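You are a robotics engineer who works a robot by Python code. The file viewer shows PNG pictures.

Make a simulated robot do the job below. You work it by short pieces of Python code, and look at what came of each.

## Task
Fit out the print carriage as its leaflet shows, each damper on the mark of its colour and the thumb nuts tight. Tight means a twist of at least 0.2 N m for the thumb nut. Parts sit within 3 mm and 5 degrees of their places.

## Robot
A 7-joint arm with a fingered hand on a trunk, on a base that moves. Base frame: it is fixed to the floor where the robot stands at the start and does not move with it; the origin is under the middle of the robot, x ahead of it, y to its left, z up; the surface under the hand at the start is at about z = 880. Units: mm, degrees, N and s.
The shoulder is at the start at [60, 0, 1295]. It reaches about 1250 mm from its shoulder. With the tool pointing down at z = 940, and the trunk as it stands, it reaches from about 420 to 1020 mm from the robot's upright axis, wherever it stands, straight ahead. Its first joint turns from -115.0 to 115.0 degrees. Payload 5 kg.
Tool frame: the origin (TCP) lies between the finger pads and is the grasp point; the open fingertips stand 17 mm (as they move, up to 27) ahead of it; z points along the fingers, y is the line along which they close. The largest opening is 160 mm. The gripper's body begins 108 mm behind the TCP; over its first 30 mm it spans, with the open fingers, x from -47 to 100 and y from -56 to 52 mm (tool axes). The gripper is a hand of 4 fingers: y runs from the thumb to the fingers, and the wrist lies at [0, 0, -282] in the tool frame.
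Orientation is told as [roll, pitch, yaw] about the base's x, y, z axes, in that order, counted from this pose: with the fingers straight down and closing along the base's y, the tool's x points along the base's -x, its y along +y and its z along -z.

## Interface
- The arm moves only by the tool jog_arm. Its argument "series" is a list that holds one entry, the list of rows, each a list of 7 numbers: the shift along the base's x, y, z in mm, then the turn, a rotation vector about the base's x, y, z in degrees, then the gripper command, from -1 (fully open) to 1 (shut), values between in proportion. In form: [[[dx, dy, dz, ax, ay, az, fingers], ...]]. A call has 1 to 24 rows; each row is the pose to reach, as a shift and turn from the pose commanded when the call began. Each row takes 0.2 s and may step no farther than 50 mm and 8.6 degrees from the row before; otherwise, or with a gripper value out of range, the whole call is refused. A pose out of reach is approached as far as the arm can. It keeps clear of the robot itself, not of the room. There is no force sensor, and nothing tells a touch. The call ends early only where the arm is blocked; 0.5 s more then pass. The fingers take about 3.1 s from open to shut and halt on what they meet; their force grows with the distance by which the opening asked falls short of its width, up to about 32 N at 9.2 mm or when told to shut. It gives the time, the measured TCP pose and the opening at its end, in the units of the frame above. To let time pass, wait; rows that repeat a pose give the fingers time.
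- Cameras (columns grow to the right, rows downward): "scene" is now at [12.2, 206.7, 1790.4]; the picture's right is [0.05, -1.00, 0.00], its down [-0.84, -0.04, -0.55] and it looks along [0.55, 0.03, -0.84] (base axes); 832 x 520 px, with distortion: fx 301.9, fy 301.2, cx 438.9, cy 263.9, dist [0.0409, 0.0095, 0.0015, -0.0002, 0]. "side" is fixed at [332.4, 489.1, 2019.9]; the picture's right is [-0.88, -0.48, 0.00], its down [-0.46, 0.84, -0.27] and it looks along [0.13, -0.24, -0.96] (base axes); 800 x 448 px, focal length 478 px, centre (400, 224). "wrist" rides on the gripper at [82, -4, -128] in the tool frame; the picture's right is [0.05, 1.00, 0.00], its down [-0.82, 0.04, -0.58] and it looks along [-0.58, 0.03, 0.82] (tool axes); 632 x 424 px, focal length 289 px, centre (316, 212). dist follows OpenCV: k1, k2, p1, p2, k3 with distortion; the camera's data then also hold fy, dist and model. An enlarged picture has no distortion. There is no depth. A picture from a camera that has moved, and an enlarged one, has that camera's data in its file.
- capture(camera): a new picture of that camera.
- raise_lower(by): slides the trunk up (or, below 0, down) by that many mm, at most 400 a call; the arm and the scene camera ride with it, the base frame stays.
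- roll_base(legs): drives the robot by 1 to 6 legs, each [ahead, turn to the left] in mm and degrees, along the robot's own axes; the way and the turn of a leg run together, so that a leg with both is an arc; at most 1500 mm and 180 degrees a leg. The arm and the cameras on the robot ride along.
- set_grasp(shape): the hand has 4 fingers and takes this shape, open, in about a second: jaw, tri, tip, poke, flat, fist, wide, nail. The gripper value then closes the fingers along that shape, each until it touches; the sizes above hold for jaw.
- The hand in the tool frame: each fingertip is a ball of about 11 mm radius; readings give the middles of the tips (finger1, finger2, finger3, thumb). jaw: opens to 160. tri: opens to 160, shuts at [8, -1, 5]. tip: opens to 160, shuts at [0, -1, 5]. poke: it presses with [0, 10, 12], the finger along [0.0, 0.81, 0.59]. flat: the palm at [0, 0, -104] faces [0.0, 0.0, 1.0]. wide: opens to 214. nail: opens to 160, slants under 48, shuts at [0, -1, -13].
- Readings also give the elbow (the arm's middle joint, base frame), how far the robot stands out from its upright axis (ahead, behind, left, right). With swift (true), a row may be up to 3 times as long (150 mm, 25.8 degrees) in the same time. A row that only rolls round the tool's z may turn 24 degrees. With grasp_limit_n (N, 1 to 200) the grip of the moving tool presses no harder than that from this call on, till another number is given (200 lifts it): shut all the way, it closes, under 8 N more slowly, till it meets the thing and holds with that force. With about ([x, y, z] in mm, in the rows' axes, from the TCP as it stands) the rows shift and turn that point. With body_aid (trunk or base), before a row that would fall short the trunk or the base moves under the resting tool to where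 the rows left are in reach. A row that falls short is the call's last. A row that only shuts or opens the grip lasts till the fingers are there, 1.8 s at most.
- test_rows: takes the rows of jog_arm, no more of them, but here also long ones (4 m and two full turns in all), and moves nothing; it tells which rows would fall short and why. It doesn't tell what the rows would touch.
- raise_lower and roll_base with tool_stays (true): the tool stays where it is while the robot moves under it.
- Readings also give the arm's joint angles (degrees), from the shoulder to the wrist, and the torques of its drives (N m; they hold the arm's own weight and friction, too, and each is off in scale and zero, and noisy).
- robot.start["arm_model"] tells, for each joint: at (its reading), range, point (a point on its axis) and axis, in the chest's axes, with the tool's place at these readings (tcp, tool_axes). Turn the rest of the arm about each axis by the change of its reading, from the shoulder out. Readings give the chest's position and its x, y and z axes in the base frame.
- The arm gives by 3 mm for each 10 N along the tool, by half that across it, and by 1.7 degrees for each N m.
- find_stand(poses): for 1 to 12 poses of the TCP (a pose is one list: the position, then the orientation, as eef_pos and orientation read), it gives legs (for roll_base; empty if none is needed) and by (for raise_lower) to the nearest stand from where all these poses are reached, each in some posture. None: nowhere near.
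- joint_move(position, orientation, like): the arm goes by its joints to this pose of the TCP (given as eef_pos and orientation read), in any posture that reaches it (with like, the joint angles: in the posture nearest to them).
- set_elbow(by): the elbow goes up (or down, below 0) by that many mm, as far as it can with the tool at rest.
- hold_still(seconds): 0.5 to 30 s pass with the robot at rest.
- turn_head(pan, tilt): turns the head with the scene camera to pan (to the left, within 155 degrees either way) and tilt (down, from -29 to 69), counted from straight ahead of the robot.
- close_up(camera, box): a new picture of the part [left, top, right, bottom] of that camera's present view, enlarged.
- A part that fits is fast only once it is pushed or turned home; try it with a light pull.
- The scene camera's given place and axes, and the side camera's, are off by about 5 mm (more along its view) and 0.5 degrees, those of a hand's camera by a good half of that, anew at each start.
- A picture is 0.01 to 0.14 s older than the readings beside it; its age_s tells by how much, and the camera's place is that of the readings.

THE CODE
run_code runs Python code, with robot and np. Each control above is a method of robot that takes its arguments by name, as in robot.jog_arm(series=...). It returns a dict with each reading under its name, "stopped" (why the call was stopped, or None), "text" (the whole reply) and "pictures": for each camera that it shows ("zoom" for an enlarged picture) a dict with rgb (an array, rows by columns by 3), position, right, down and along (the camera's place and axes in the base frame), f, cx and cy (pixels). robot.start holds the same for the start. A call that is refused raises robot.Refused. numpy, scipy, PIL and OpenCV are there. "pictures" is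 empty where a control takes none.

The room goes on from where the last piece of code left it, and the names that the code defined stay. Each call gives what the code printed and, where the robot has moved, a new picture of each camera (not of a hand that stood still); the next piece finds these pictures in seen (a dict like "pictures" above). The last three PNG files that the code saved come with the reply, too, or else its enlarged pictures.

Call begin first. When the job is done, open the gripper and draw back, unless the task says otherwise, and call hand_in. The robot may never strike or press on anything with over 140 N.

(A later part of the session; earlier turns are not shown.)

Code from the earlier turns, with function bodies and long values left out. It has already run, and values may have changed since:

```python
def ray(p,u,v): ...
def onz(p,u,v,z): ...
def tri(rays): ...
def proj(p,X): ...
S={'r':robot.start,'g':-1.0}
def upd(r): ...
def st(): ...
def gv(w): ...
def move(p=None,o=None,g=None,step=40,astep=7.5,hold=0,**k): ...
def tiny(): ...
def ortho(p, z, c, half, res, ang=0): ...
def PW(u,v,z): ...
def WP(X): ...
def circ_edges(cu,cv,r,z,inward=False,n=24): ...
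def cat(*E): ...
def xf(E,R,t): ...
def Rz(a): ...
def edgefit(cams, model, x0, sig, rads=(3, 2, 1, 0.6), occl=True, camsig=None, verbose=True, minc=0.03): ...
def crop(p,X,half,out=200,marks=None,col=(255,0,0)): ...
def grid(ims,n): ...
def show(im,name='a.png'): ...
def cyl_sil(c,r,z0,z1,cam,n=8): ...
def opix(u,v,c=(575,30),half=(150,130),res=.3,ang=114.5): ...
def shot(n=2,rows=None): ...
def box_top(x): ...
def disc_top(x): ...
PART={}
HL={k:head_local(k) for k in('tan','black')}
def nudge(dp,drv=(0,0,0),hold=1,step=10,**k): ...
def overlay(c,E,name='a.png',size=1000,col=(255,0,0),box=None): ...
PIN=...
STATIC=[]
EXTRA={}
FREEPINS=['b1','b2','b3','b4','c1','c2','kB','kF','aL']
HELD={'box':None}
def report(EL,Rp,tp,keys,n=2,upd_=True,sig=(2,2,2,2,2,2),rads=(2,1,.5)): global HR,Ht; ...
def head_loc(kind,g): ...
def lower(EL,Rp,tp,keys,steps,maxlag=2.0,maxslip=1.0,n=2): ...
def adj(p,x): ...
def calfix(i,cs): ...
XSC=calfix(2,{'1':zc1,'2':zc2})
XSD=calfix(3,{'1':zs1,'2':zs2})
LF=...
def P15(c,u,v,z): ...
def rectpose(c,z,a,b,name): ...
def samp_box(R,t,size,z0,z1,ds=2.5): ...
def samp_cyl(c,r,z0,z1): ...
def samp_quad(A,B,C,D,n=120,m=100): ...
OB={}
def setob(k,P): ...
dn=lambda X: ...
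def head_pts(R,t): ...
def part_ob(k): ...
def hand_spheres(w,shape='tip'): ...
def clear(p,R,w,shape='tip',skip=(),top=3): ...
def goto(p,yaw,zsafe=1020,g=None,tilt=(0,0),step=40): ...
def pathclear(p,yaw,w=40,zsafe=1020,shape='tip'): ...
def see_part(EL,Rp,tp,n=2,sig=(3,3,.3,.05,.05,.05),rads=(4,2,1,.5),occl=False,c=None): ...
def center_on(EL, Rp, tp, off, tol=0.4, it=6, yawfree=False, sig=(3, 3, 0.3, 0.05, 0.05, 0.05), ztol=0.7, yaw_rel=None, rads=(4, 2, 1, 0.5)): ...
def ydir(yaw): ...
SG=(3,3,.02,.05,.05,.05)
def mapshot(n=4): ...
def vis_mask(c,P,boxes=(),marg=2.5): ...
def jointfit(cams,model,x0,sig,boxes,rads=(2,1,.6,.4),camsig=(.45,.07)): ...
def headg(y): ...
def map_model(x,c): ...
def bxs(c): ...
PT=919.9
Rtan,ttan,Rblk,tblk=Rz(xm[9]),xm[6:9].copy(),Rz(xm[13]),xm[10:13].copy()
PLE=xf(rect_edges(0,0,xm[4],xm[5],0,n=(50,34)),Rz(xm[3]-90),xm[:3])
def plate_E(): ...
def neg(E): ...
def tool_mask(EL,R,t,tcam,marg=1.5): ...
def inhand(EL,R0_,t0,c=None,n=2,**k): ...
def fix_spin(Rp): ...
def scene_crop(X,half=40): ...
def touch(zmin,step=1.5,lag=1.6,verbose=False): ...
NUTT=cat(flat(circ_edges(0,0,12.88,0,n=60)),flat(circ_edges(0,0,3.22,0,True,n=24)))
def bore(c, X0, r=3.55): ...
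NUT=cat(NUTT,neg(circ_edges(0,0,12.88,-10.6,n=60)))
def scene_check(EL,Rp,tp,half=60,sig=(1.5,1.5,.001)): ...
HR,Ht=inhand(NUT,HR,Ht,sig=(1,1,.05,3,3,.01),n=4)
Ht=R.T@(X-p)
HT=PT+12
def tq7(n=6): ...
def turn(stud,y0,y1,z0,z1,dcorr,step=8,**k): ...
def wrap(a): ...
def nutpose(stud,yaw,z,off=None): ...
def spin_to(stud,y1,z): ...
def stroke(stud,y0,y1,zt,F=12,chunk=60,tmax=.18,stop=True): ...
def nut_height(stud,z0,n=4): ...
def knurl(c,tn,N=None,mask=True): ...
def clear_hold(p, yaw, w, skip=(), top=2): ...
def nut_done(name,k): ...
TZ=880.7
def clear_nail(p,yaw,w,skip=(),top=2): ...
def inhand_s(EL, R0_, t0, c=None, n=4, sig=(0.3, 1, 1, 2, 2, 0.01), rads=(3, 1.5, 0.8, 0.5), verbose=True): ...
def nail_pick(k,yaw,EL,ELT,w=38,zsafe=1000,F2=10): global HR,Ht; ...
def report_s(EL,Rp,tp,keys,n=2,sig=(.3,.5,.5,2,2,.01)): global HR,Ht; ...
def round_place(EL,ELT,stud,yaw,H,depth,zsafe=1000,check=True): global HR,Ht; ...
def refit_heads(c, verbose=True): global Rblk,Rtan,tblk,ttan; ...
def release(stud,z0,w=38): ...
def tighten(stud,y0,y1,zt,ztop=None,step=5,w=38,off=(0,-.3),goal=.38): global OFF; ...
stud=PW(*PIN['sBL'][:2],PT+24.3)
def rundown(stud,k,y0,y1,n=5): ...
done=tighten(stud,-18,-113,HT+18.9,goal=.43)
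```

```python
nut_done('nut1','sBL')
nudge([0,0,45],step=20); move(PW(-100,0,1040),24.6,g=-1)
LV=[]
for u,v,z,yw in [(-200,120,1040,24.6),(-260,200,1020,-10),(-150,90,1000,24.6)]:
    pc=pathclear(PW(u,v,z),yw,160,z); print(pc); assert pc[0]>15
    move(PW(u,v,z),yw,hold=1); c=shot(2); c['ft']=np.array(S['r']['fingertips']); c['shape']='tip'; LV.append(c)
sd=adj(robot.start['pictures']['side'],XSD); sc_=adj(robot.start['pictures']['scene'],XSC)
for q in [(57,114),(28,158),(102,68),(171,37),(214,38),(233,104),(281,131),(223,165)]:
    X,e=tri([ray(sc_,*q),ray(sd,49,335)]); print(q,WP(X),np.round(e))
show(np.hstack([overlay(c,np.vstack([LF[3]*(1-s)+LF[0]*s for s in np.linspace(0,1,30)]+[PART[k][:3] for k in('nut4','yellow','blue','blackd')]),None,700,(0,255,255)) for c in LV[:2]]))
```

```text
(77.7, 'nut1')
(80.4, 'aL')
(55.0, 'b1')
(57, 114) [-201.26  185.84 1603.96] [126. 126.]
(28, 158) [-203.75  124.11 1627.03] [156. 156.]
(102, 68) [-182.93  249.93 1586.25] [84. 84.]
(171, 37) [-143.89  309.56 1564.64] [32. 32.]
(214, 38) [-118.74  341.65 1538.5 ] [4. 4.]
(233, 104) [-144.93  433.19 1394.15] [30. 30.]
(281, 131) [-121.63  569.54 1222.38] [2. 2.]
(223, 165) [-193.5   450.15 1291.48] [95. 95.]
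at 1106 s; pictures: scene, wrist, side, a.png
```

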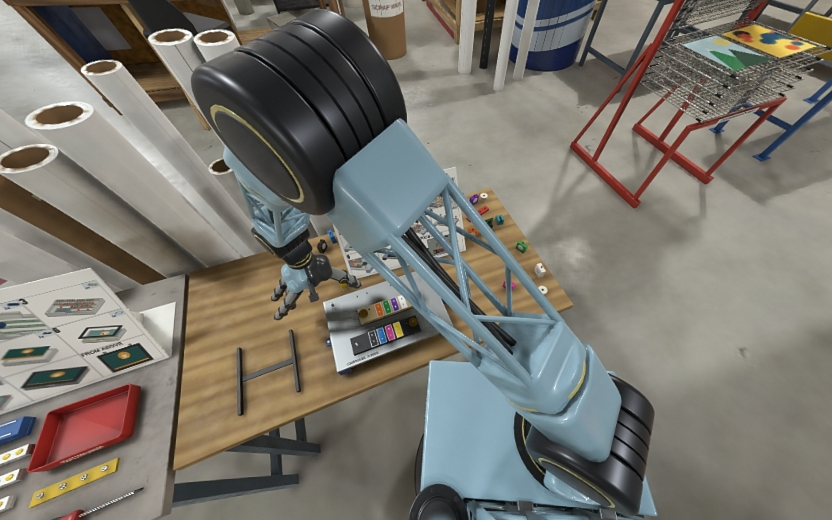

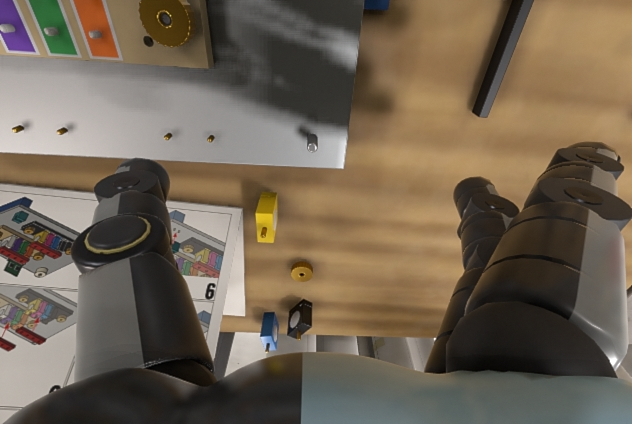

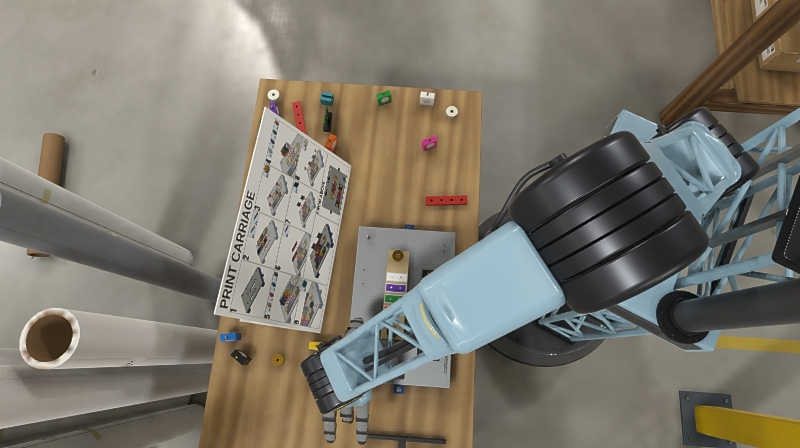

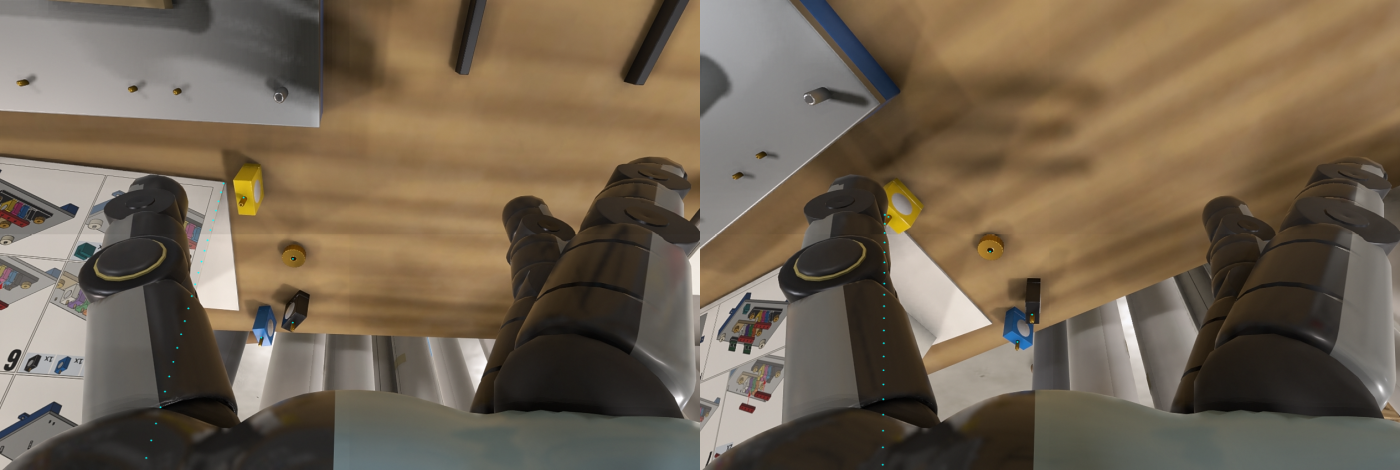

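```python
for k in ('yellow','blue','blackd'):
    x,inf=edgefit(LV,box_top,[*PART[k][:2],917.5,PART[k][3],35.9,15.9],[4,4,.5,6,.2,.2],rads=(4,3,2,1,.6),occl=False); PART[k]=x; part_ob(k); print(k,WP(x[:3]))
x,inf=edgefit(LV,disc_top,[*PART['nut4'][:2],894.2,13,3.2],[4,4,.3,.3,.3],rads=(4,2,1,.6),occl=False); PART['nut4']=x; part_ob('nut4')
s=1264/700
print('foot corner',WP(onz(LV[0],238*s,309*s,884)),WP(onz(LV[1],(990-700)*s,323*s,884)))
print('BL',WP(onz(LV[0],225.5*s,181*s,884)),'table edge',WP(onz(LV[0],400*s,335*s,TZ)),WP(onz(LV[0],230*s,331*s,TZ)))
def line_model(x):
    A=LF[3]+[0,0,0]; B=LF[0]; ss=np.linspace(.02,.7,40)[:,None]; uu=PW(1,0,0)-PW(0,0,0)
    P=A*(1-ss)+B*ss+uu*(x[0]*(1-ss)+x[1]*ss); T_=np.tile((B-A)/np.linalg.norm(B-A),(40,1)); return P,T_,T_*0
show(overlay(LV[2],np.vstack([line_model([0,0])[0]]+[box_top(PART[k])[0] for k in ('yellow','blue','blackd')]),None,900,(0,255,255),box=(.15,.35,.65,.85)))
setob('leaflet',samp_quad(*LF,n=160,m=120)); setob('foot',samp_quad(LF[3]+[0,0,1],np.r_[LF[2][:2],885],np.r_[LF[1][:2],885],np.r_[LF[0][:2],885],140,50))
setob('tubes',np.vstack([samp_quad(PW(-500,490,800),PW(100,490,800),PW(100,500,1600),PW(-500,500,1600),100,130)]))
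ud=PW(1,0,0)-PW(0,0,0); vd=PW(0,1,0)-PW(0,0,0); n4=PART['nut4']
for y in range(0,100,10):
    print(y,clear(np.r_[n4[:2],878.5],y,38,'nail',skip=['nut4','foot'],top=1),clear(np.r_[n4[:2],878.5],y,38,'nail',skip=['nut4','leaflet'],top=1),min(clear(np.r_[n4[:2],h],y,38,'nail',skip=['nut4'],top=1)[0] for h in range(900,1200,15)),min(clear(np.r_[n4[:2],h]-ud*45,y,38,'nail',skip=['nut4'],top=1)[0] for h in range(915,1200,15)))
```

```text
fit [505.81 559.92 916.91  24.42  35.87  15.98] n 99 med 0.19 inl 0.67
yellow [-106.94  184.3   916.91]
fit [694.52 639.84 916.03  33.33  35.9   15.54] n 99 med 0.24 inl 0.54
blue [-101.05  389.15  916.03]
fit [645.61 663.59 917.27 170.53  35.87  15.61] n 107 med 0.29 inl 0.51
blackd [-143.    354.56  917.27]
fit [570.89 630.46 893.67  13.19   2.82] n 156 med 0.25 inl 0.60
foot corner [-63.56 372.79 884.  ] [-63.94 372.29 884.  ]
BL [-79.11 184.39 884.  ] table edge [-288.57  419.75  880.7 ] [-43.66 423.9  880.7 ]
0 [(8.0, 'leaflet')] [(11.3, 'foot')] (-9.1, 'leaflet') (34.7, 'leaflet')
10 [(13.7, 'leaflet')] [(9.2, 'foot')] (-13.5, 'leaflet') (31.5, 'leaflet')
20 [(15.1, 'leaflet')] [(8.5, 'foot')] (-11.3, 'leaflet') (30.3, 'leaflet')
30 [(12.0, 'leaflet')] [(9.2, 'foot')] (-13.3, 'leaflet') (31.5, 'leaflet')
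40 [(8.5, 'leaflet')] [(11.4, 'foot')] (-9.1, 'leaflet') (34.7, 'leaflet')
50 [(7.0, 'leaflet')] [(15.0, 'foot')] (-4.5, 'leaflet') (28.6, 'blackd')
60 [(6.5, 'leaflet')] [(20.1, 'foot')] (2.7, 'leaflet') (20.6, 'blackd')
70 [(7.7, 'leaflet')] [(26.5, 'foot')] (7.4, 'leaflet') (14.6, 'blackd')
80 [(8.1, 'leaflet')] [(23.1, 'blackd')] (9.4, 'leaflet') (12.1, 'blackd')
90 [(-4.2, 'leaflet')] [(11.6, 'blackd')] (6.5, 'leaflet') (12.7, 'blackd')
at 1106 s; pictures: a.png
```

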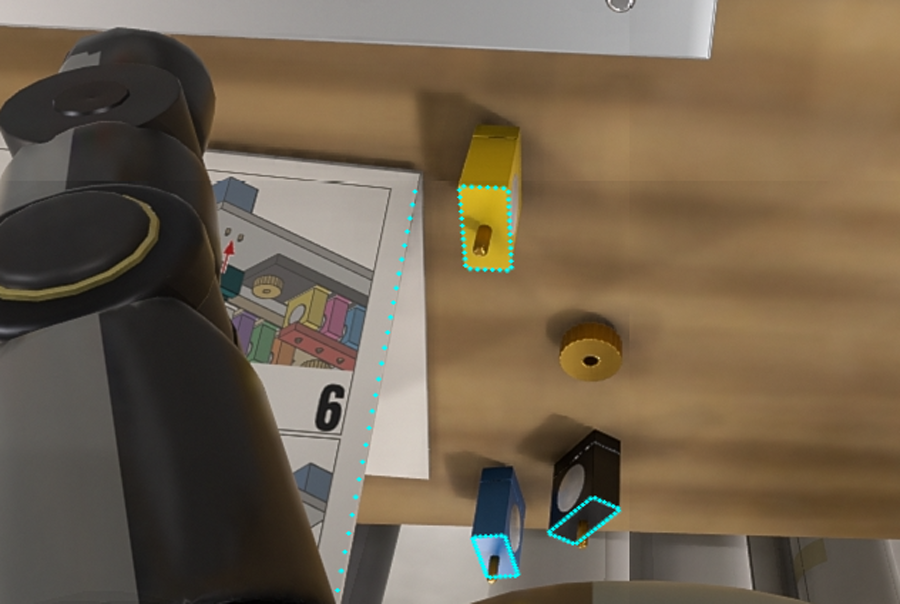

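```python
LF[[0,3]]-=ud*2.5; LF[3]-=vd*1.5
setob('leaflet',samp_quad(*LF,n=160,m=120)); setob('foot',samp_quad(LF[3]+[0,0,1],np.r_[LF[2][:2],885],np.r_[LF[1][:2],885]+vd*35+ud*3,PW(-64,373,885),140,60))
def nail_pick(k,yaw,EL,ELT,w=38,zsafe=1000,F2=10,entry=np.zeros(3),zin=914):
    global HR,Ht
    x=PART[k]; z=x[2]; E0=np.r_[x[:2],zin]+entry
    pc=pathclear(E0,yaw,w,zsafe,'nail')
    col=min([clear(np.r_[E0[:2],h],yaw,w,'nail',skip=[k],top=1)[0] for h in np.arange(zin,zsafe,12)]+[clear(E0-entry*s,yaw,w,'nail',skip=[k],top=1)[0] for s in np.linspace(0,1,6)]+[clear(np.r_[x[:2],h],yaw,w,'nail',skip=[k],top=1)[0] for h in np.arange(878.5,zin,6)]); print('clear',pc,col)
    assert pc[0]>10 and col[0]>2
    goto(E0,yaw,zsafe=zsafe,g=gv(w)); move(np.r_[x[:2],zin],step=12,hold=1)
    p,R,Rn,tn=center_on(ELT,np.eye(3),x[:3],ydir(yaw)*.7+[0,0,10],sig=SG,tol=.8,it=3,ztol=2,rads=(6,4,2,1,.5))
    nudge([0,0,-20],step=7)
    p,R,Rn,tn=center_on(ELT,np.eye(3),tn,ydir(yaw)*.7+[0,0,882.5-z],sig=SG,tol=.45,it=5,ztol=1.2)
    p=touch(873,step=1.2,lag=1.4)
    p,R,Rn,tn=see_part(ELT,np.eye(3),tn,sig=SG,n=2); HR=R.T@Rn; Ht=R.T@(tn-p); print('down',p,p-S['cp'],Ht)
    move(g=1,hold=6,grasp_limit_n=5); HR,Ht=inhand_s(EL,HR,Ht,sig=(1,2,.3,2,2,.01))
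    nudge([0,0,8],step=8); move(g=1,hold=5,grasp_limit_n=F2); move(np.r_[S['cp'][:2],zin],step=8,hold=1)
    if np.any(entry): nudge(entry,step=12)
    HR,Ht=inhand_s(EL,HR,Ht); print('w',S['r']['gripper_width']); del OB[k]
    assert S['r']['gripper_width']>15
upd(robot.set_grasp(shape='nail')); S['g']=-1; move(g=gv(38),hold=1)
nail_pick('nut4',20,NUT,NUTT,zsafe=1000,entry=-ud*45)
stud=PW(*PIN['sFL'][:2],PT+24.3)
print([(y,clear_nail(np.r_[stud[:2],HT+5],y,20,['sFL'],1)[0][0]) for y in range(-200,130,15)])
show(crop(S['tcam'],Ht,22,400,S['hE'][0]))
```

```text
clear (31.7, 'leaflet') (6.5, 'foot')
centred 1 [-0.48  0.01 -0.14] dyaw 0.0 part [570.91 630.43 893.67] inl 0.73
centred 1 [0.21 0.03 0.52] dyaw 0.0 part [569.86 629.45 893.68] inl 0.80
down [570.37 630.43 877.48] [-0.71  0.89  2.18] [ -0.08  -0.07 -16.2 ]
in hand [ -0.17  -0.98 -16.21] lean x,y 1.2 -0.4 scale -0.003 inl 0.91
in hand [ -0.21  -0.67 -16.46] lean x,y 0.7 0.8 scale -0.010 inl 0.91
w 21.7
[(-200, 0.4), (-185, -9.5), (-170, -9.6), (-155, -6.4), (-140, -10.2), (-125, -10.2), (-110, -9.8), (-95, -9.4), (-80, -10.5), (-65, -9.7), (-50, 0.3), (-35, 0.4), (-20, 0.4), (-5, 0.4), (10, 1.8), (25, 3.7), (40, 1.9), (55, 3.9), (70, 3.9), (85, 3.9), (100, 3.9), (115, 3.9)]
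at 1127 s; pictures: scene, wrist, side, a.png
```

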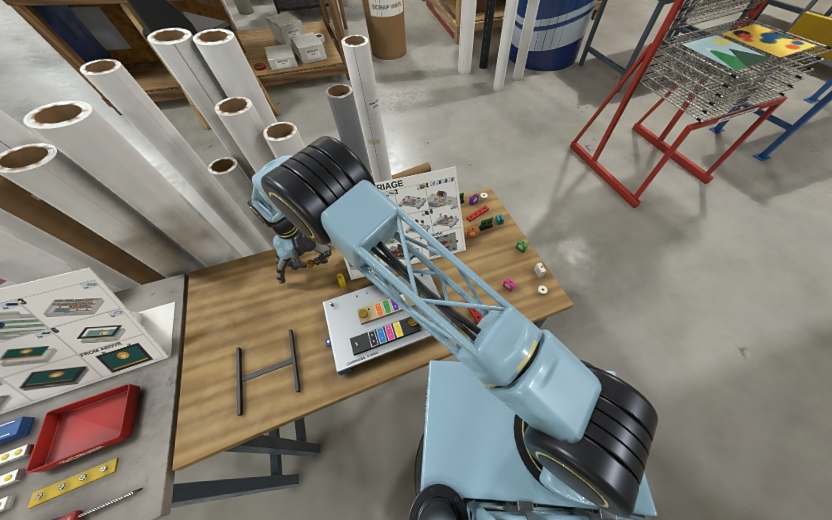

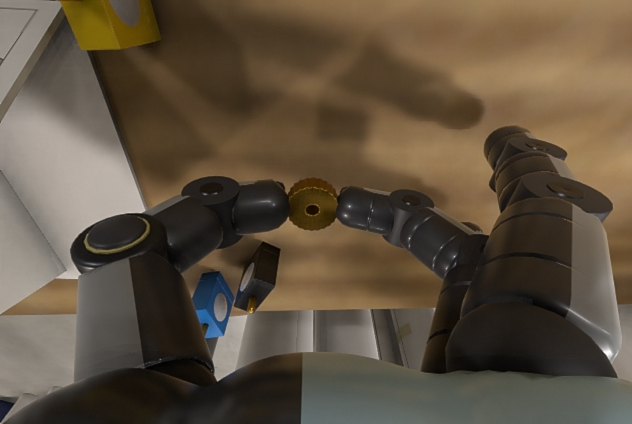

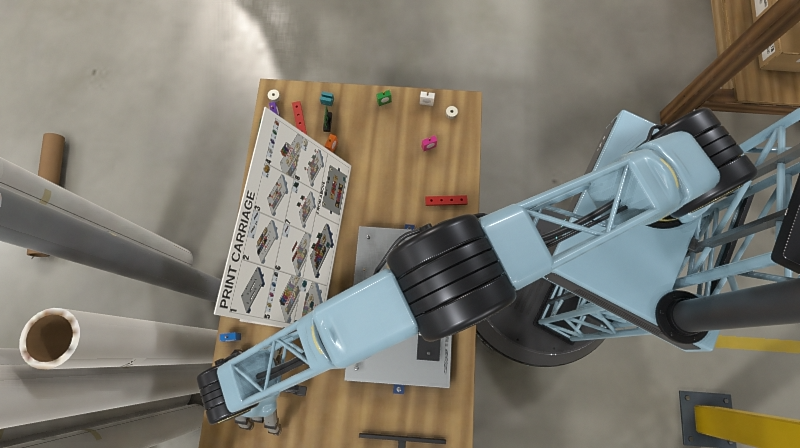

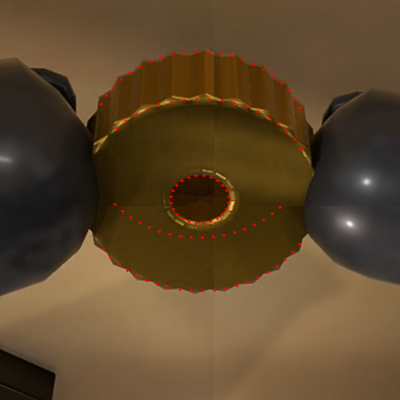

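```python
z,im=round_place(NUT,NUTT,stud,60,14,6.5,check=False)
if z<-3.5:
    move(g=gv(38),hold=3); HELD['box']=None; nudge([0,0,20]); refit_heads(shot(2)); tn=nut_height(stud,HT+18.4)
show(crop(S['cam'],stud+[0,0,6],25,400,S['pE'][0]))
```

```text
(35.4, 'leaflet')
in hand [ -0.24  -0.69 -16.64] lean x,y 0.2 2.2 scale -0.007 inl 0.95
align 4 it False err [0.26 0.49 0.56] rot [-0.09  0.42 -0.02] n 347 inl 0.95
align 2 it True err [ 0.2  -0.08 -0.28] rot [-0.08  0.41 -0.02] n 342 inl 0.96
off(u,v,z) [-0.09  0.39 -0.3 ] rot [1.56 0.57] | slip [-0.01 -0.12 -0.03] | lag [-0.3  -1.44  0.44] inl 0.96 0.93
off(u,v,z) [-0.28  0.41 -2.32] rot [1.   0.97] | slip [ 0.01 -0.03  0.02] | lag [-0.29 -1.09  0.44] inl 0.96 0.93
off(u,v,z) [-0.22  0.21 -4.14] rot [-0.95  2.01] | slip [ 0.   -0.01 -0.  ] | lag [-0.2  -0.75  0.61] inl 0.96 0.92
off(u,v,z) [ 0.02 -0.36 -6.32] rot [-1.87  2.45] | slip [0.07 0.   0.14] | lag [-0.46 -0.91  0.56] inl 0.97 0.90
heads [-0.48  0.14 -0.05 -0.42  0.37 -0.08] inl 0.97 tan [19.39 16.48] blk [-20.87 -65.55] dc [ 0.   -0.43  0.16  0.11  0.12 -0.1 ]
nut top above head 18.49 inl 0.76
at 1142 s; pictures: scene, wrist, side, a.png
```

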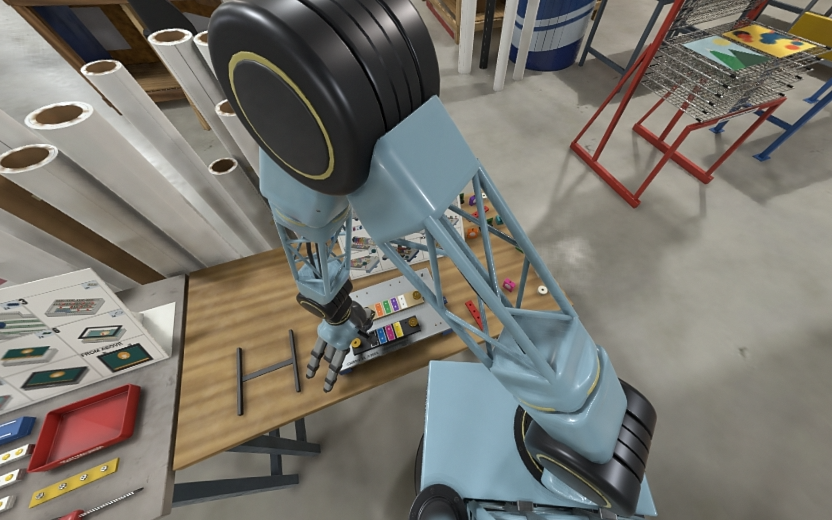

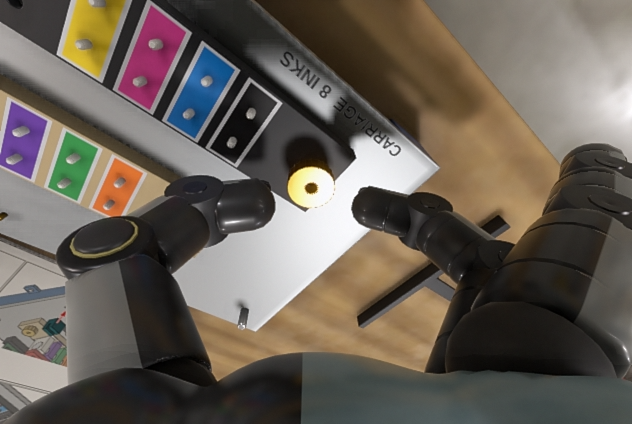

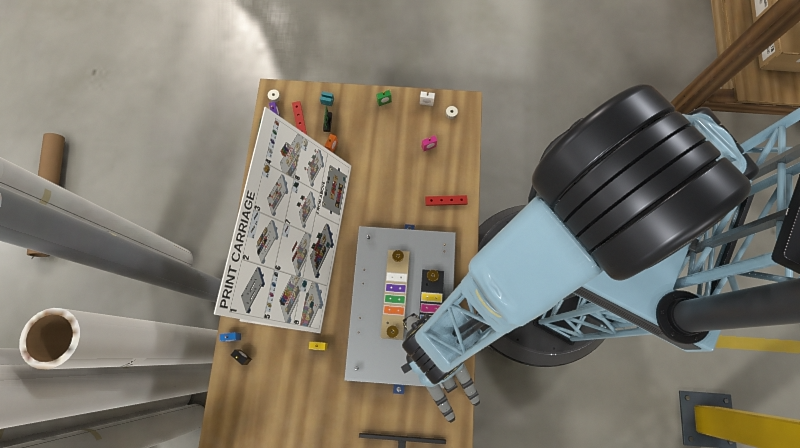

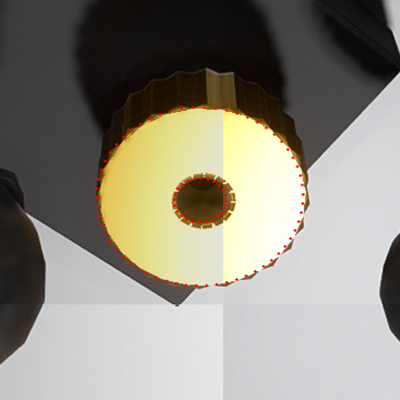

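```python
tn=rundown(stud,'sFL',122,-152,5); st(); print(S['r']['elbow']); tiny()
```

```text
(2.3, 'black') (2.4, 'black')
gap 18.0 | 22: tq -0.02 lag 0.1 dz -0.2 gap 18.2 | -78: tq 0.10 lag 0.0 dz 0.8 gap 19.1 | -152: tq -0.15 lag -0.2 dz -0.1 gap 19.1 
nut top above head 17.28 inl 0.71
gap 18.4 | 22: tq 0.03 lag 0.0 dz -0.9 gap 19.3 | -78: tq -0.12 lag 0.2 dz 0.4 gap 19.3 | -152: tq -0.22 lag 0.0 dz 1.0 gap 18.5 
nut top above head 17.41 inl 0.73
gap 19.5 | 22: tq -0.02 lag -0.2 dz 0.4 gap 19.2 | -78: tq 0.06 lag 0.3 dz -0.4 gap 18.8 | -152: tq -0.02 lag -0.2 dz 0.0 gap 18.0 
nut top above head 17.10 inl 0.71
gap 19.0 | 22: tq -0.26 lag 0.1 dz -0.2 gap 19.6 | -78: tq 0.07 lag 0.2 dz -0.5 gap 19.6 | -152: tq 0.00 lag 0.3 dz -0.4 gap 18.5 
nut top above head 15.78 inl 0.67
gap 19.4 | 22: tq 0.04 lag 0.1 dz -0.4 gap 19.4 | -78: tq -0.05 lag -0.1 dz 0.2 gap 19.4 | -152: tq -0.06 lag 0.0 dz 0.3 gap 19.0 
nut top above head 15.65 inl 0.76
[(150, 1.9), (140, 2.0), (130, 1.9), (120, 1.9), (110, 2.0), (100, 1.9), (90, 1.9), (80, 1.9), (70, 1.9), (60, 1.9), (50, 1.9), (40, 1.8), (30, 1.9), (20, 1.9), (10, 1.8), (0, 1.9), (-10, 1.9), (-20, 1.9), (-30, 1.9), (-40, 1.9), (-50, 1.9), (-60, 1.1), (-70, -9.1), (-80, -9.2), (-90, 1.9), (-100, -6.6), (-110, -9.0), (-120, -3.1), (-130, -2.4), (-140, -1.4), (-150, 1.2), (-160, 2.2), (-170, -1.9), (-180, -2.6), (-190, 2.4), (-200, 2.2), (-210, 1.9)]
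t 1260.2 pos [279.8, 454.1, 996.4] ori [-0.2, 0.0, -152.0] w 37.6 q [-98.6, 40.1, -40.9, 127.4, 53.7, 31.7, 78.0] tq [-3.05, -28.42, -8.91, -6.03, 0.16, 0.1, -0.41]
[34.3, 347.1, 1655.1]
at 1260 s; pictures: scene, wrist, side, t.png
```

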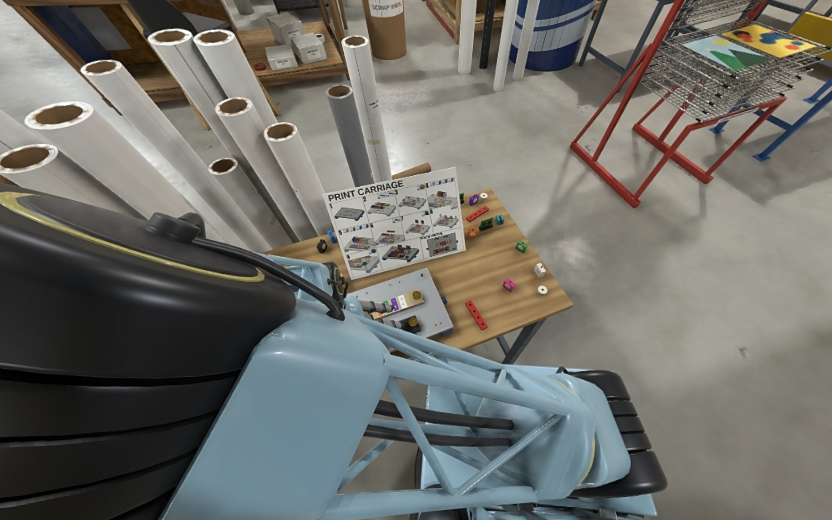

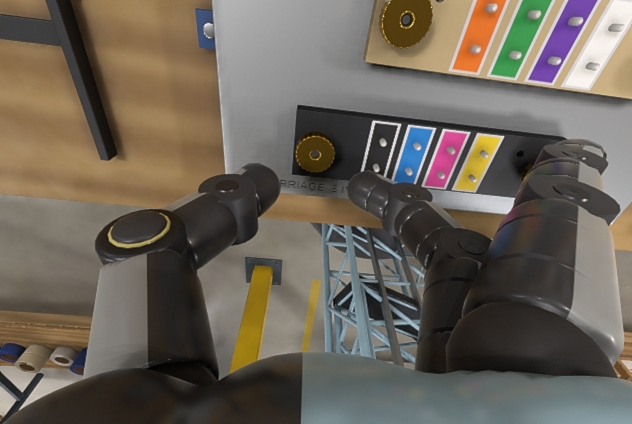

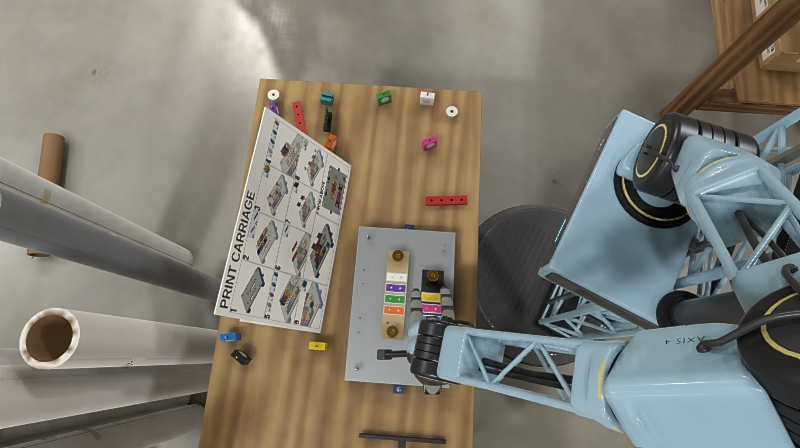

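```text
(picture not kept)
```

```python
upd(robot.set_grasp(shape='jaw')); S['g']=-1; move(g=gv(38),hold=1)
y,hit=stroke(stud,122,-68,HT+19.0,F=16,chunk=65,stop=False); tn=release(stud,HT+14.5)
nudge([0,0,30],step=20); upd(robot.set_grasp(shape='tip')); S['g']=-1; move(g=gv(38),hold=1)
done=tighten(stud,125,-43,HT+18.9,goal=.43,step=6); print(done); tiny()
```

```text
gap 18.3 | 57: tq 0.09 lag 0.1 dz 0.7 gap 19.6 | -8: tq 0.08 lag 0.0 dz 0.8 gap 19.6 | -68: tq 0.18 lag 0.4 dz 0.9 gap 20.6 HIT
nut top above head 14.38 inl 0.80
125 n0 t-0.00 l-0.1 z18.5 g17 | 119 n-3 t0.15 l0.2 z18.5 g17 | 113 n-8 t0.26 l0.4 z18.7 g17 | 107 n-13 t0.29 l0.7 z18.8 g17 | 101 n-19 t0.25 l0.7 z18.7 g17 | 95 n-25 t0.25 l0.5 z18.6 g17 | 89 n-29 t0.34 l0.8 z18.7 g17 | 83 n-36 t0.21 l0.6 z18.7 g17 | 77 n-40 t0.44 l0.6 z18.8 g17 | 71 n-45 t0.35 l0.9 z18.9 g17 | 65 n-50 t0.42 l0.9 z18.9 g17 | 59 n-57 t0.43 l1.0 z18.9 g17 | 53 n-61 t0.52 l1.2 z19.3 g16
twist by torque 0.42, by give 0.54 nut turned -61
True
at 1350 s; pictures: scene, wrist, side, t.png
```

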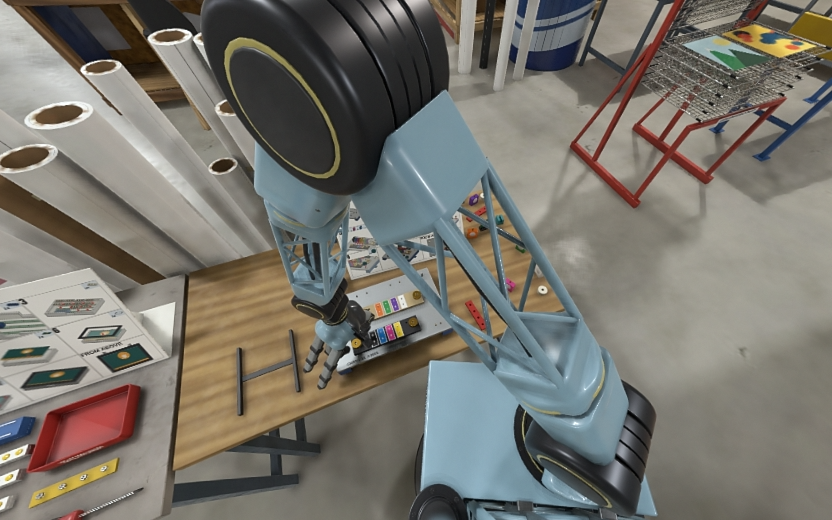

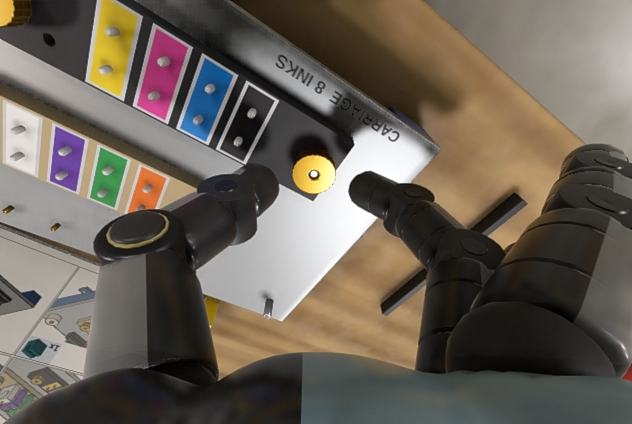

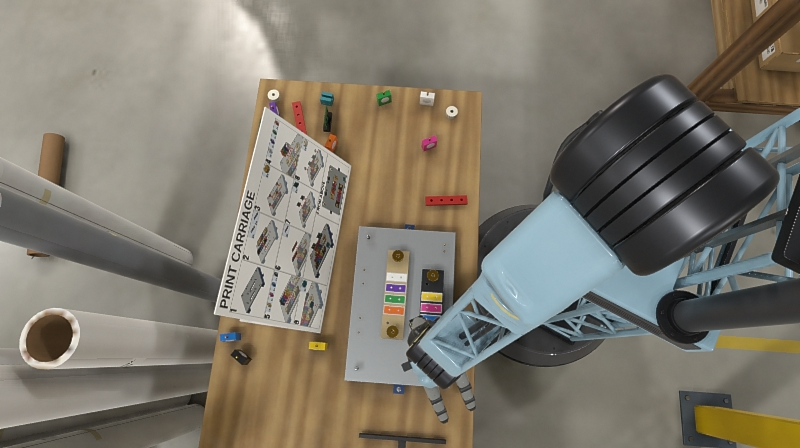

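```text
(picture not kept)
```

```python
nut_done('nut4','sFL')
nudge([0,0,25],step=20); move(g=gv(120),hold=1); MV=[]
for u,v,z,yw in [(-40,-40,995,114.6),(70,-10,995,114.6),(60,-20,995,24.6),(-50,-20,995,24.6),(-60,-30,995,-65),(40,-10,995,-65),(30,20,995,-130)]:
    pc=pathclear(PW(u,v,z),yw,120,z); assert pc[0]>12,(u,v,pc)
    move(PW(u,v,z),yw,hold=1); mapshot()
HP_=[(a*24.97,b) for a in(-1.5,-.5,.5,1.5) for b in(-1,1)]
def map_model2(x,c):
    E=[PLE]+[cyl_sil(PW(*PIN[k][:2],0),PIN[k][2],PT+1,PT+(4.5 if PIN[k][3]<10 else 14),c,5) for k in FREEPINS]
    for k,o in (('tan',0),('black',4)):
        R,t=Rz(x[o+3]),x[o:o+3]; E.append(xf(HL[k],R,t))
        E+=[cyl_sil(t+R@[a+x[10],b*x[8]+x[11],0],x[9],t[2]+1,t[2]+4.5,c,4) for a,b in HP_]
    return cat(*E)
ang=lambda R:np.degrees(np.arctan2(R[1,0],R[0,0]))
x0=[*ttan,ang(Rtan),*tblk,ang(Rblk),10,1.9,0,0]
xm2,MC2,dc=jointfit(MV,map_model2,x0,[1,1,.3,.5]*2+[.5,.3,.3,.3],lambda c:STATIC)
print(WP(xm2[:3]),xm2[3],WP(xm2[4:7]),xm2[7],xm2[8:]); 
Rtan,ttan,Rblk,tblk=Rz(xm2[3]),xm2[:3].copy(),Rz(xm2[7]),xm2[4:7].copy()
EXTRA['tan']=xf(HL['tan'],Rtan,ttan); EXTRA['black']=xf(HL['black'],Rblk,tblk); STATIC[0]=(Rtan,ttan,(199,50),-12,0); STATIC[1]=(Rblk,tblk,(199,50),-12,0)
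X=ttan+Rtan@[12.5,10,0]
show(grid([crop(c,X+[0,0,3],9,250,np.vstack([circ_edges(X[0],X[1],2,X[2],n=12)[0],circ_edges(X[0],X[1],2,X[2]+7,n=12)[0]])) for c in [MC2[i] for i in (0,1,2,3,5)]],5))
```

```text
med [0.03, 0.03, 0.03, 0.04, 0.04, 0.03, 0.05] inl [0.99, 0.99, 0.99, 0.99, 0.99, 0.97, 0.98]
[ 19.71  16.71 931.87] 114.03300523133615 [-19.31 -65.67 931.83] 114.42163995248198 [ 9.99  2.02  0.04 -0.  ]
at 1366 s; pictures: scene, wrist, side, a.png
```

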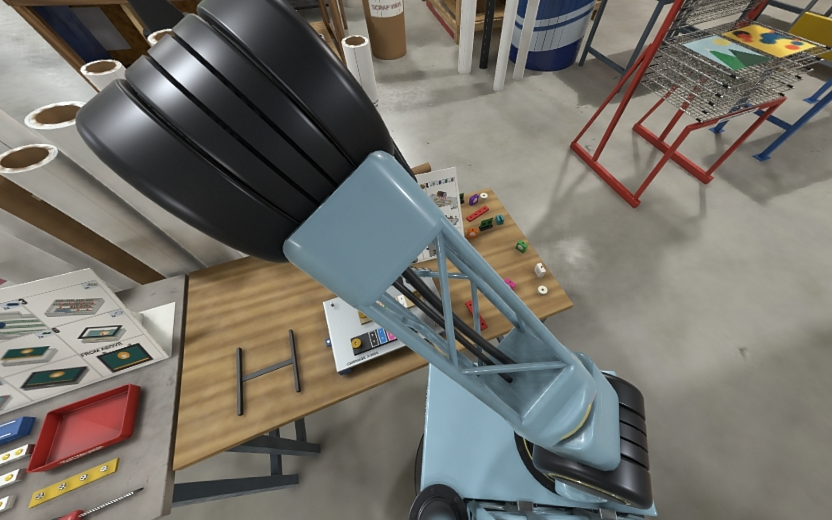

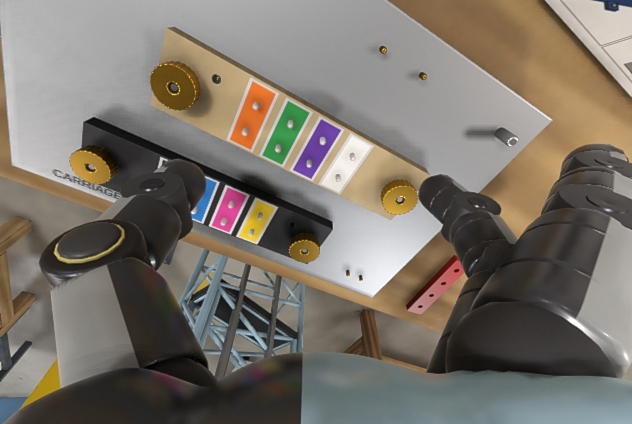

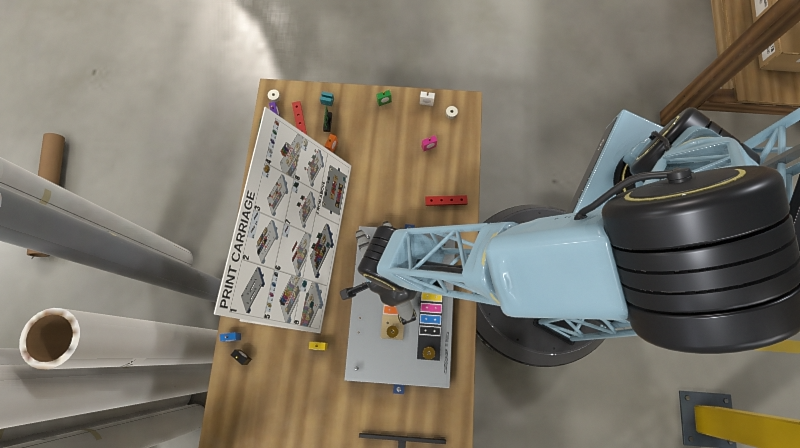

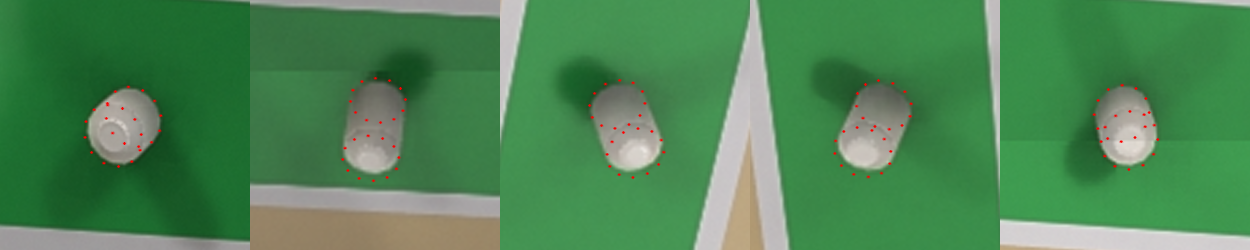

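```python
setob('tan',head_pts(Rtan,ttan)); setob('black',head_pts(Rblk,tblk))
move(PW(150,-20,1030),-90); FV=[]
def look(p,yw,lst,n=2,w=120):
    pc=pathclear(p,yw,w,p[2]); assert pc[0]>12,(p,pc)
    move(p,yw,hold=1); c=shot(n); c['ft']=np.array(S['r']['fingertips']); c['shape']=S['r']['shape']; lst.append(c)
for p,yw in [((575,-80,990),-70),((700,-60,1020),-30),((790,-20,1030),30),((870,-30,1030),70),((930,-10,1010),100),((600,-150,990),110)]:
    if yw==110: move((800,-120,1030),105)
    look(np.array(p,float),yw,FV)
oo=[ortho(FV[k],905,(860,80),(150,130),0.5,24.6)[0] for k in (2,3,4)]
ims=[crop(FV[k],PART['white'][:3]-[0,0,15],35,300) for k in (0,5)]+[crop(FV[k],PART['green'][:3]-[0,0,15],35,300) for k in (1,5)]
show(np.vstack([np.hstack(oo[:2]),np.hstack([oo[2],np.vstack([np.hstack(ims[:2]),np.hstack(ims[2:])])[40:560]])]))
```

```text
at 1382 s; pictures: scene, wrist, side, a.png
```

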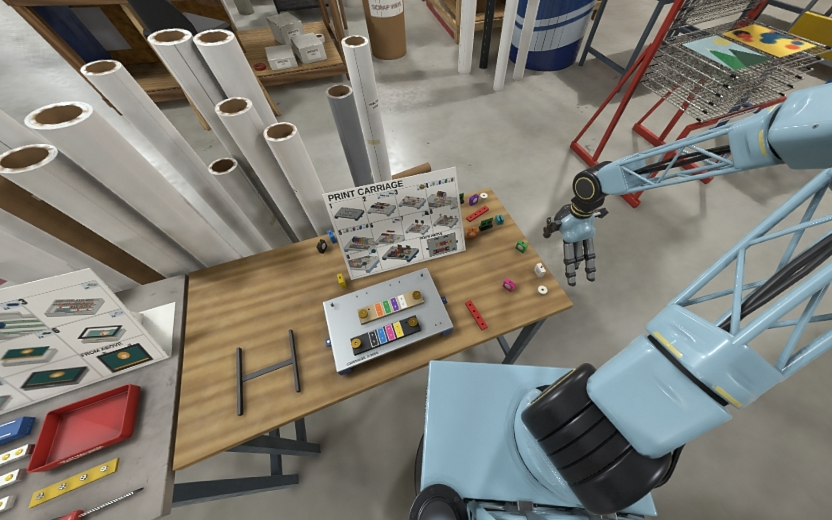

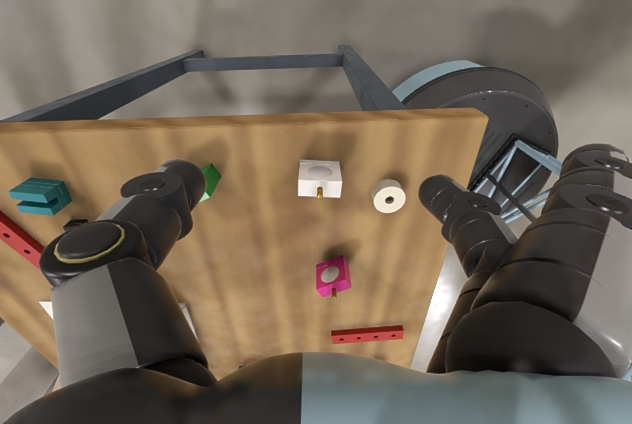

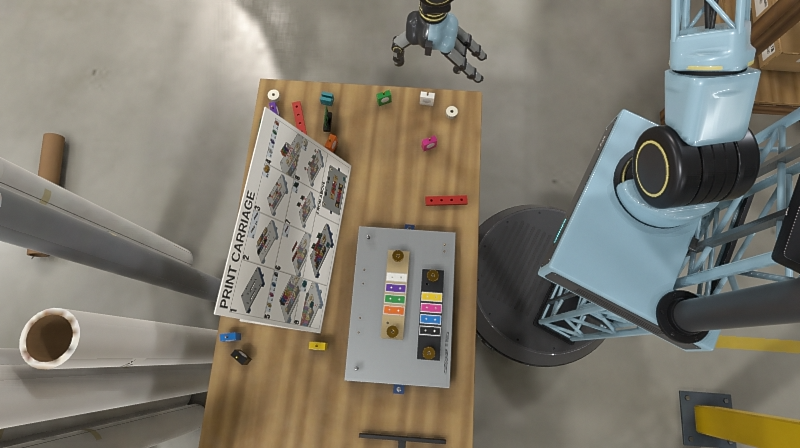

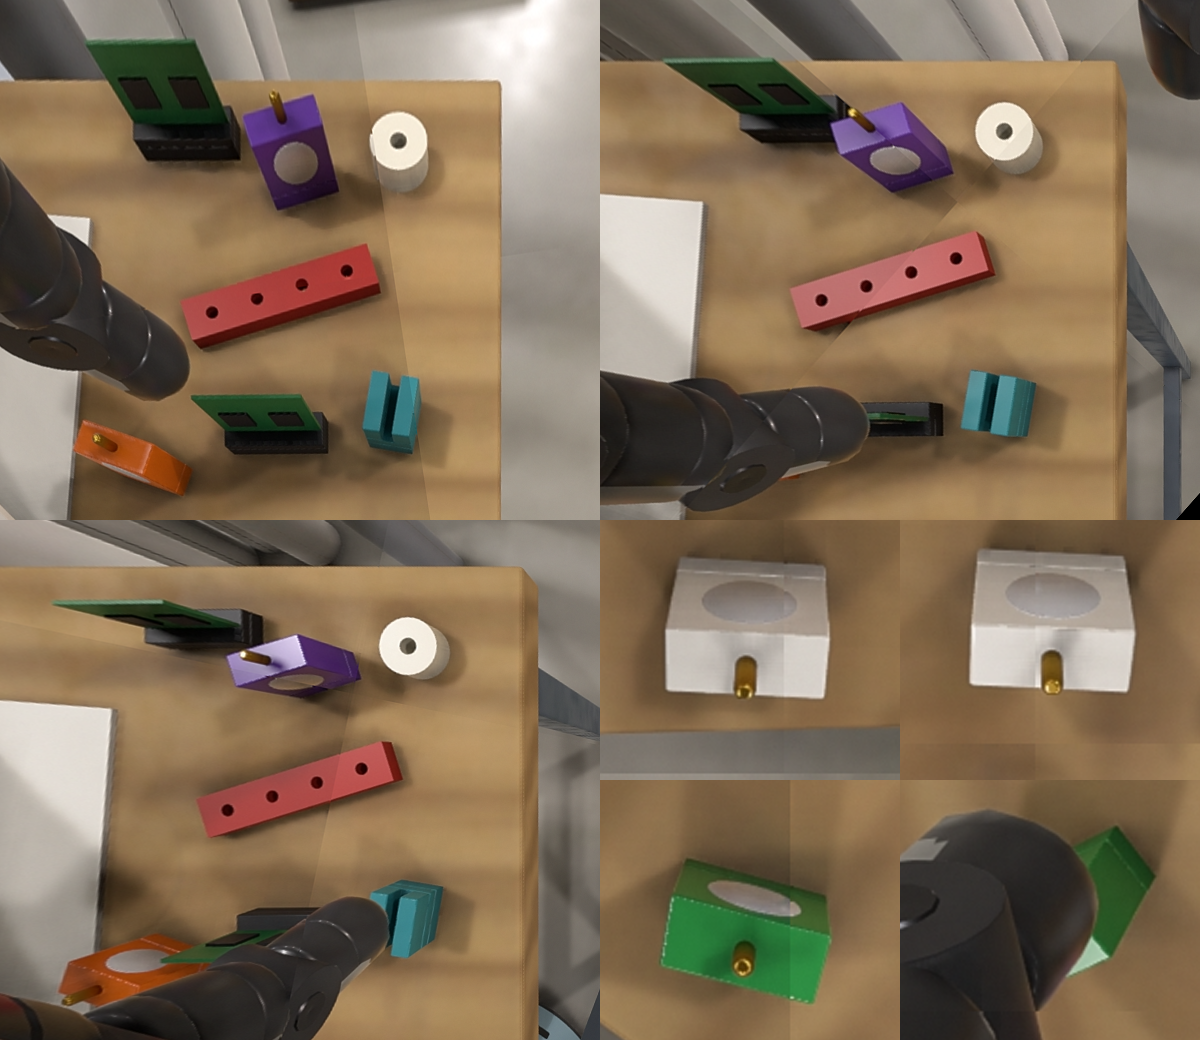

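```python
def seg(A,B,normals,n=None,margin=1.0,ds=2.):
    A=np.array(A,float);B=np.array(B,float);L=np.linalg.norm(B-A);t=(B-A)/L;n=n or 8
    P=A+np.linspace(margin,L-margin,n)[:,None]*t
    return cat(*[(P,np.tile(t,(n,1)),np.tile(-np.array(N,float),(n,1))) for N in normals])
def box_E(L,W,z0,z1,cx=0,cy=0,nl=10,nw=5,nh=8,top=True,bottom=True,vert=True):
    E=[];a,b=L/2,W/2
    for s in(-1,1):
        if top:
            E+=[seg((cx-a,cy+s*b,z1),(cx+a,cy+s*b,z1),[(0,0,0)],nl),seg((cx+s*a,cy-b,z1),(cx+s*a,cy+b,z1),[(0,0,0)],nw,min(1,W/4))]
        if bottom:
            E+=[seg((cx-a,cy+s*b,z0),(cx+a,cy+s*b,z0),[(0,s,0)],nl),seg((cx+s*a,cy-b,z0),(cx+s*a,cy+b,z0),[(s,0,0)],nw,min(1,W/4))]
        if vert:
            for q in(-1,1): E.append(seg((cx+s*a,cy+q*b,z0),(cx+s*a,cy+q*b,z1),[(s,0,0),(0,q,0)],nh))
    return cat(*E)
def vcirc(y,zc,r,n=24):
    a=np.arange(n)*2*np.pi/n
    return np.stack([r*np.cos(a),0*a+y,zc+r*np.sin(a)],1),np.stack([-np.sin(a),0*a,np.cos(a)],1),np.tile([0,-np.sign(y),0.],(n,1))
def damper_E(g):
    L,W,H,zc,r,dy=g; return cat(box_E(L,W,-H,0),vcirc(W/2+dy,zc,r),vcirc(-W/2-dy,zc,r))
def pose4(E,x): return xf(E,Rz(x[3]),np.array(x[:3]))
def nofingers(cams,P): return [c for c in cams if vis_mask(c,np.array([P])).all() and (0<proj(c,P)[0]).all() and (proj(c,P)[0]<c['rgb'].shape[1::-1]).all()]
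x,_,_=jointfit([FV[0],FV[5],FV[1]],lambda x,c: cat(pose4(damper_E(x[8:]),x[:4]),pose4(damper_E(x[8:]),x[4:8])),[*PART['white'][:2],917.5,19.8,*PART['green'][:2],917.5,48.8,36,16,37,-15,10.5,.2],[2,2,1,2]*2+[.5,.5,2,3,2,.3],lambda c:[],rads=(3,2,1,.6,.4))
print(x); DG=x[8:]; DE=damper_E(DG)
PART['white'][:4]=x[:4]; PART['green'][:4]=x[4:8]
def o2(u,v): return opix(u,v,(860,80),(150,130),.5,24.6)
def fitp(k,E,x0,cams,sig=(4,4,1,6),rads=(4,3,2,1,.6)):
    x,cs,_=jointfit(cams,lambda x,c:pose4(E(x[4:]) if callable(E) else E,x),x0,list(sig),lambda c:[],rads=rads); print(k,x,WP(x[:3])); return x,cs
xq,_=fitp('purple',DE,[*PART['purple'][:2],917.3,128],FV[2:5],(4,4,.5,8)); PART['purple'][:4]=xq
xq,_=fitp('orange',DE,[*PART['orange'][:2],917.3,95.4],[FV[2],FV[1],FV[4]],(4,4,.5,8)); PART['orange'][:4]=xq
for nm,A,B in (('board2',[(2,88,41),(3,65,60),(4,55,84)],[(2,194,41),(3,171,58),(4,161,81)]),('board1',[(2,192,395)],[(2,301,395)])):
    for Q in (A,B):
        rs=[]
        for k,u,v in Q:
            X=np.r_[o2(u,v),905]; rs.append((FV[k]['position'],(X-FV[k]['position'])/np.linalg.norm(X-FV[k]['position'])))
        print(nm,tri(rs) if len(rs)>1 else rs[0][0]+rs[0][1]*(928-rs[0][0][2])/rs[0][1][2])
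show(grid([crop(FV[j],PART[k][:3]-[0,0,15],35,300,pose4(DE,PART[k])[0],(0,255,255)) for k,j in(('white',0),('green',1),('purple',2),('orange',2))],4))
```

```text
med [0.08, 0.07, 0.11] inl [0.95, 0.89, 0.82]
[ 580.01 -114.29  917.46   19.75  679.98  -62.4   917.23   48.74   35.73   15.68   37.57  -14.85   10.9     0.23]
med [0.13, 0.14, 0.18] inl [0.88, 0.83, 0.75]
purple [910.25 109.42 917.2  131.75] [471.04 364.49 917.2 ]
med [0.2, 0.19, 0.34] inl [0.62, 0.63, 0.45]
orange [734.44 116.89 916.84  94.95] [391.06 207.75 916.84]
board2 (array([895.72, 192.7 , 931.72]), [0.2943203515066135, 0.7462684119063648, 0.4655256884963268])
board2 (array([916.43, 150.63, 931.05]), [0.6926017161940499, 0.8024076790246841, 0.17241247696884404])
board1 [771.25  86.29 928.  ]
board1 [791.92  41.14 928.  ]
at 1382 s; pictures: a.png
```

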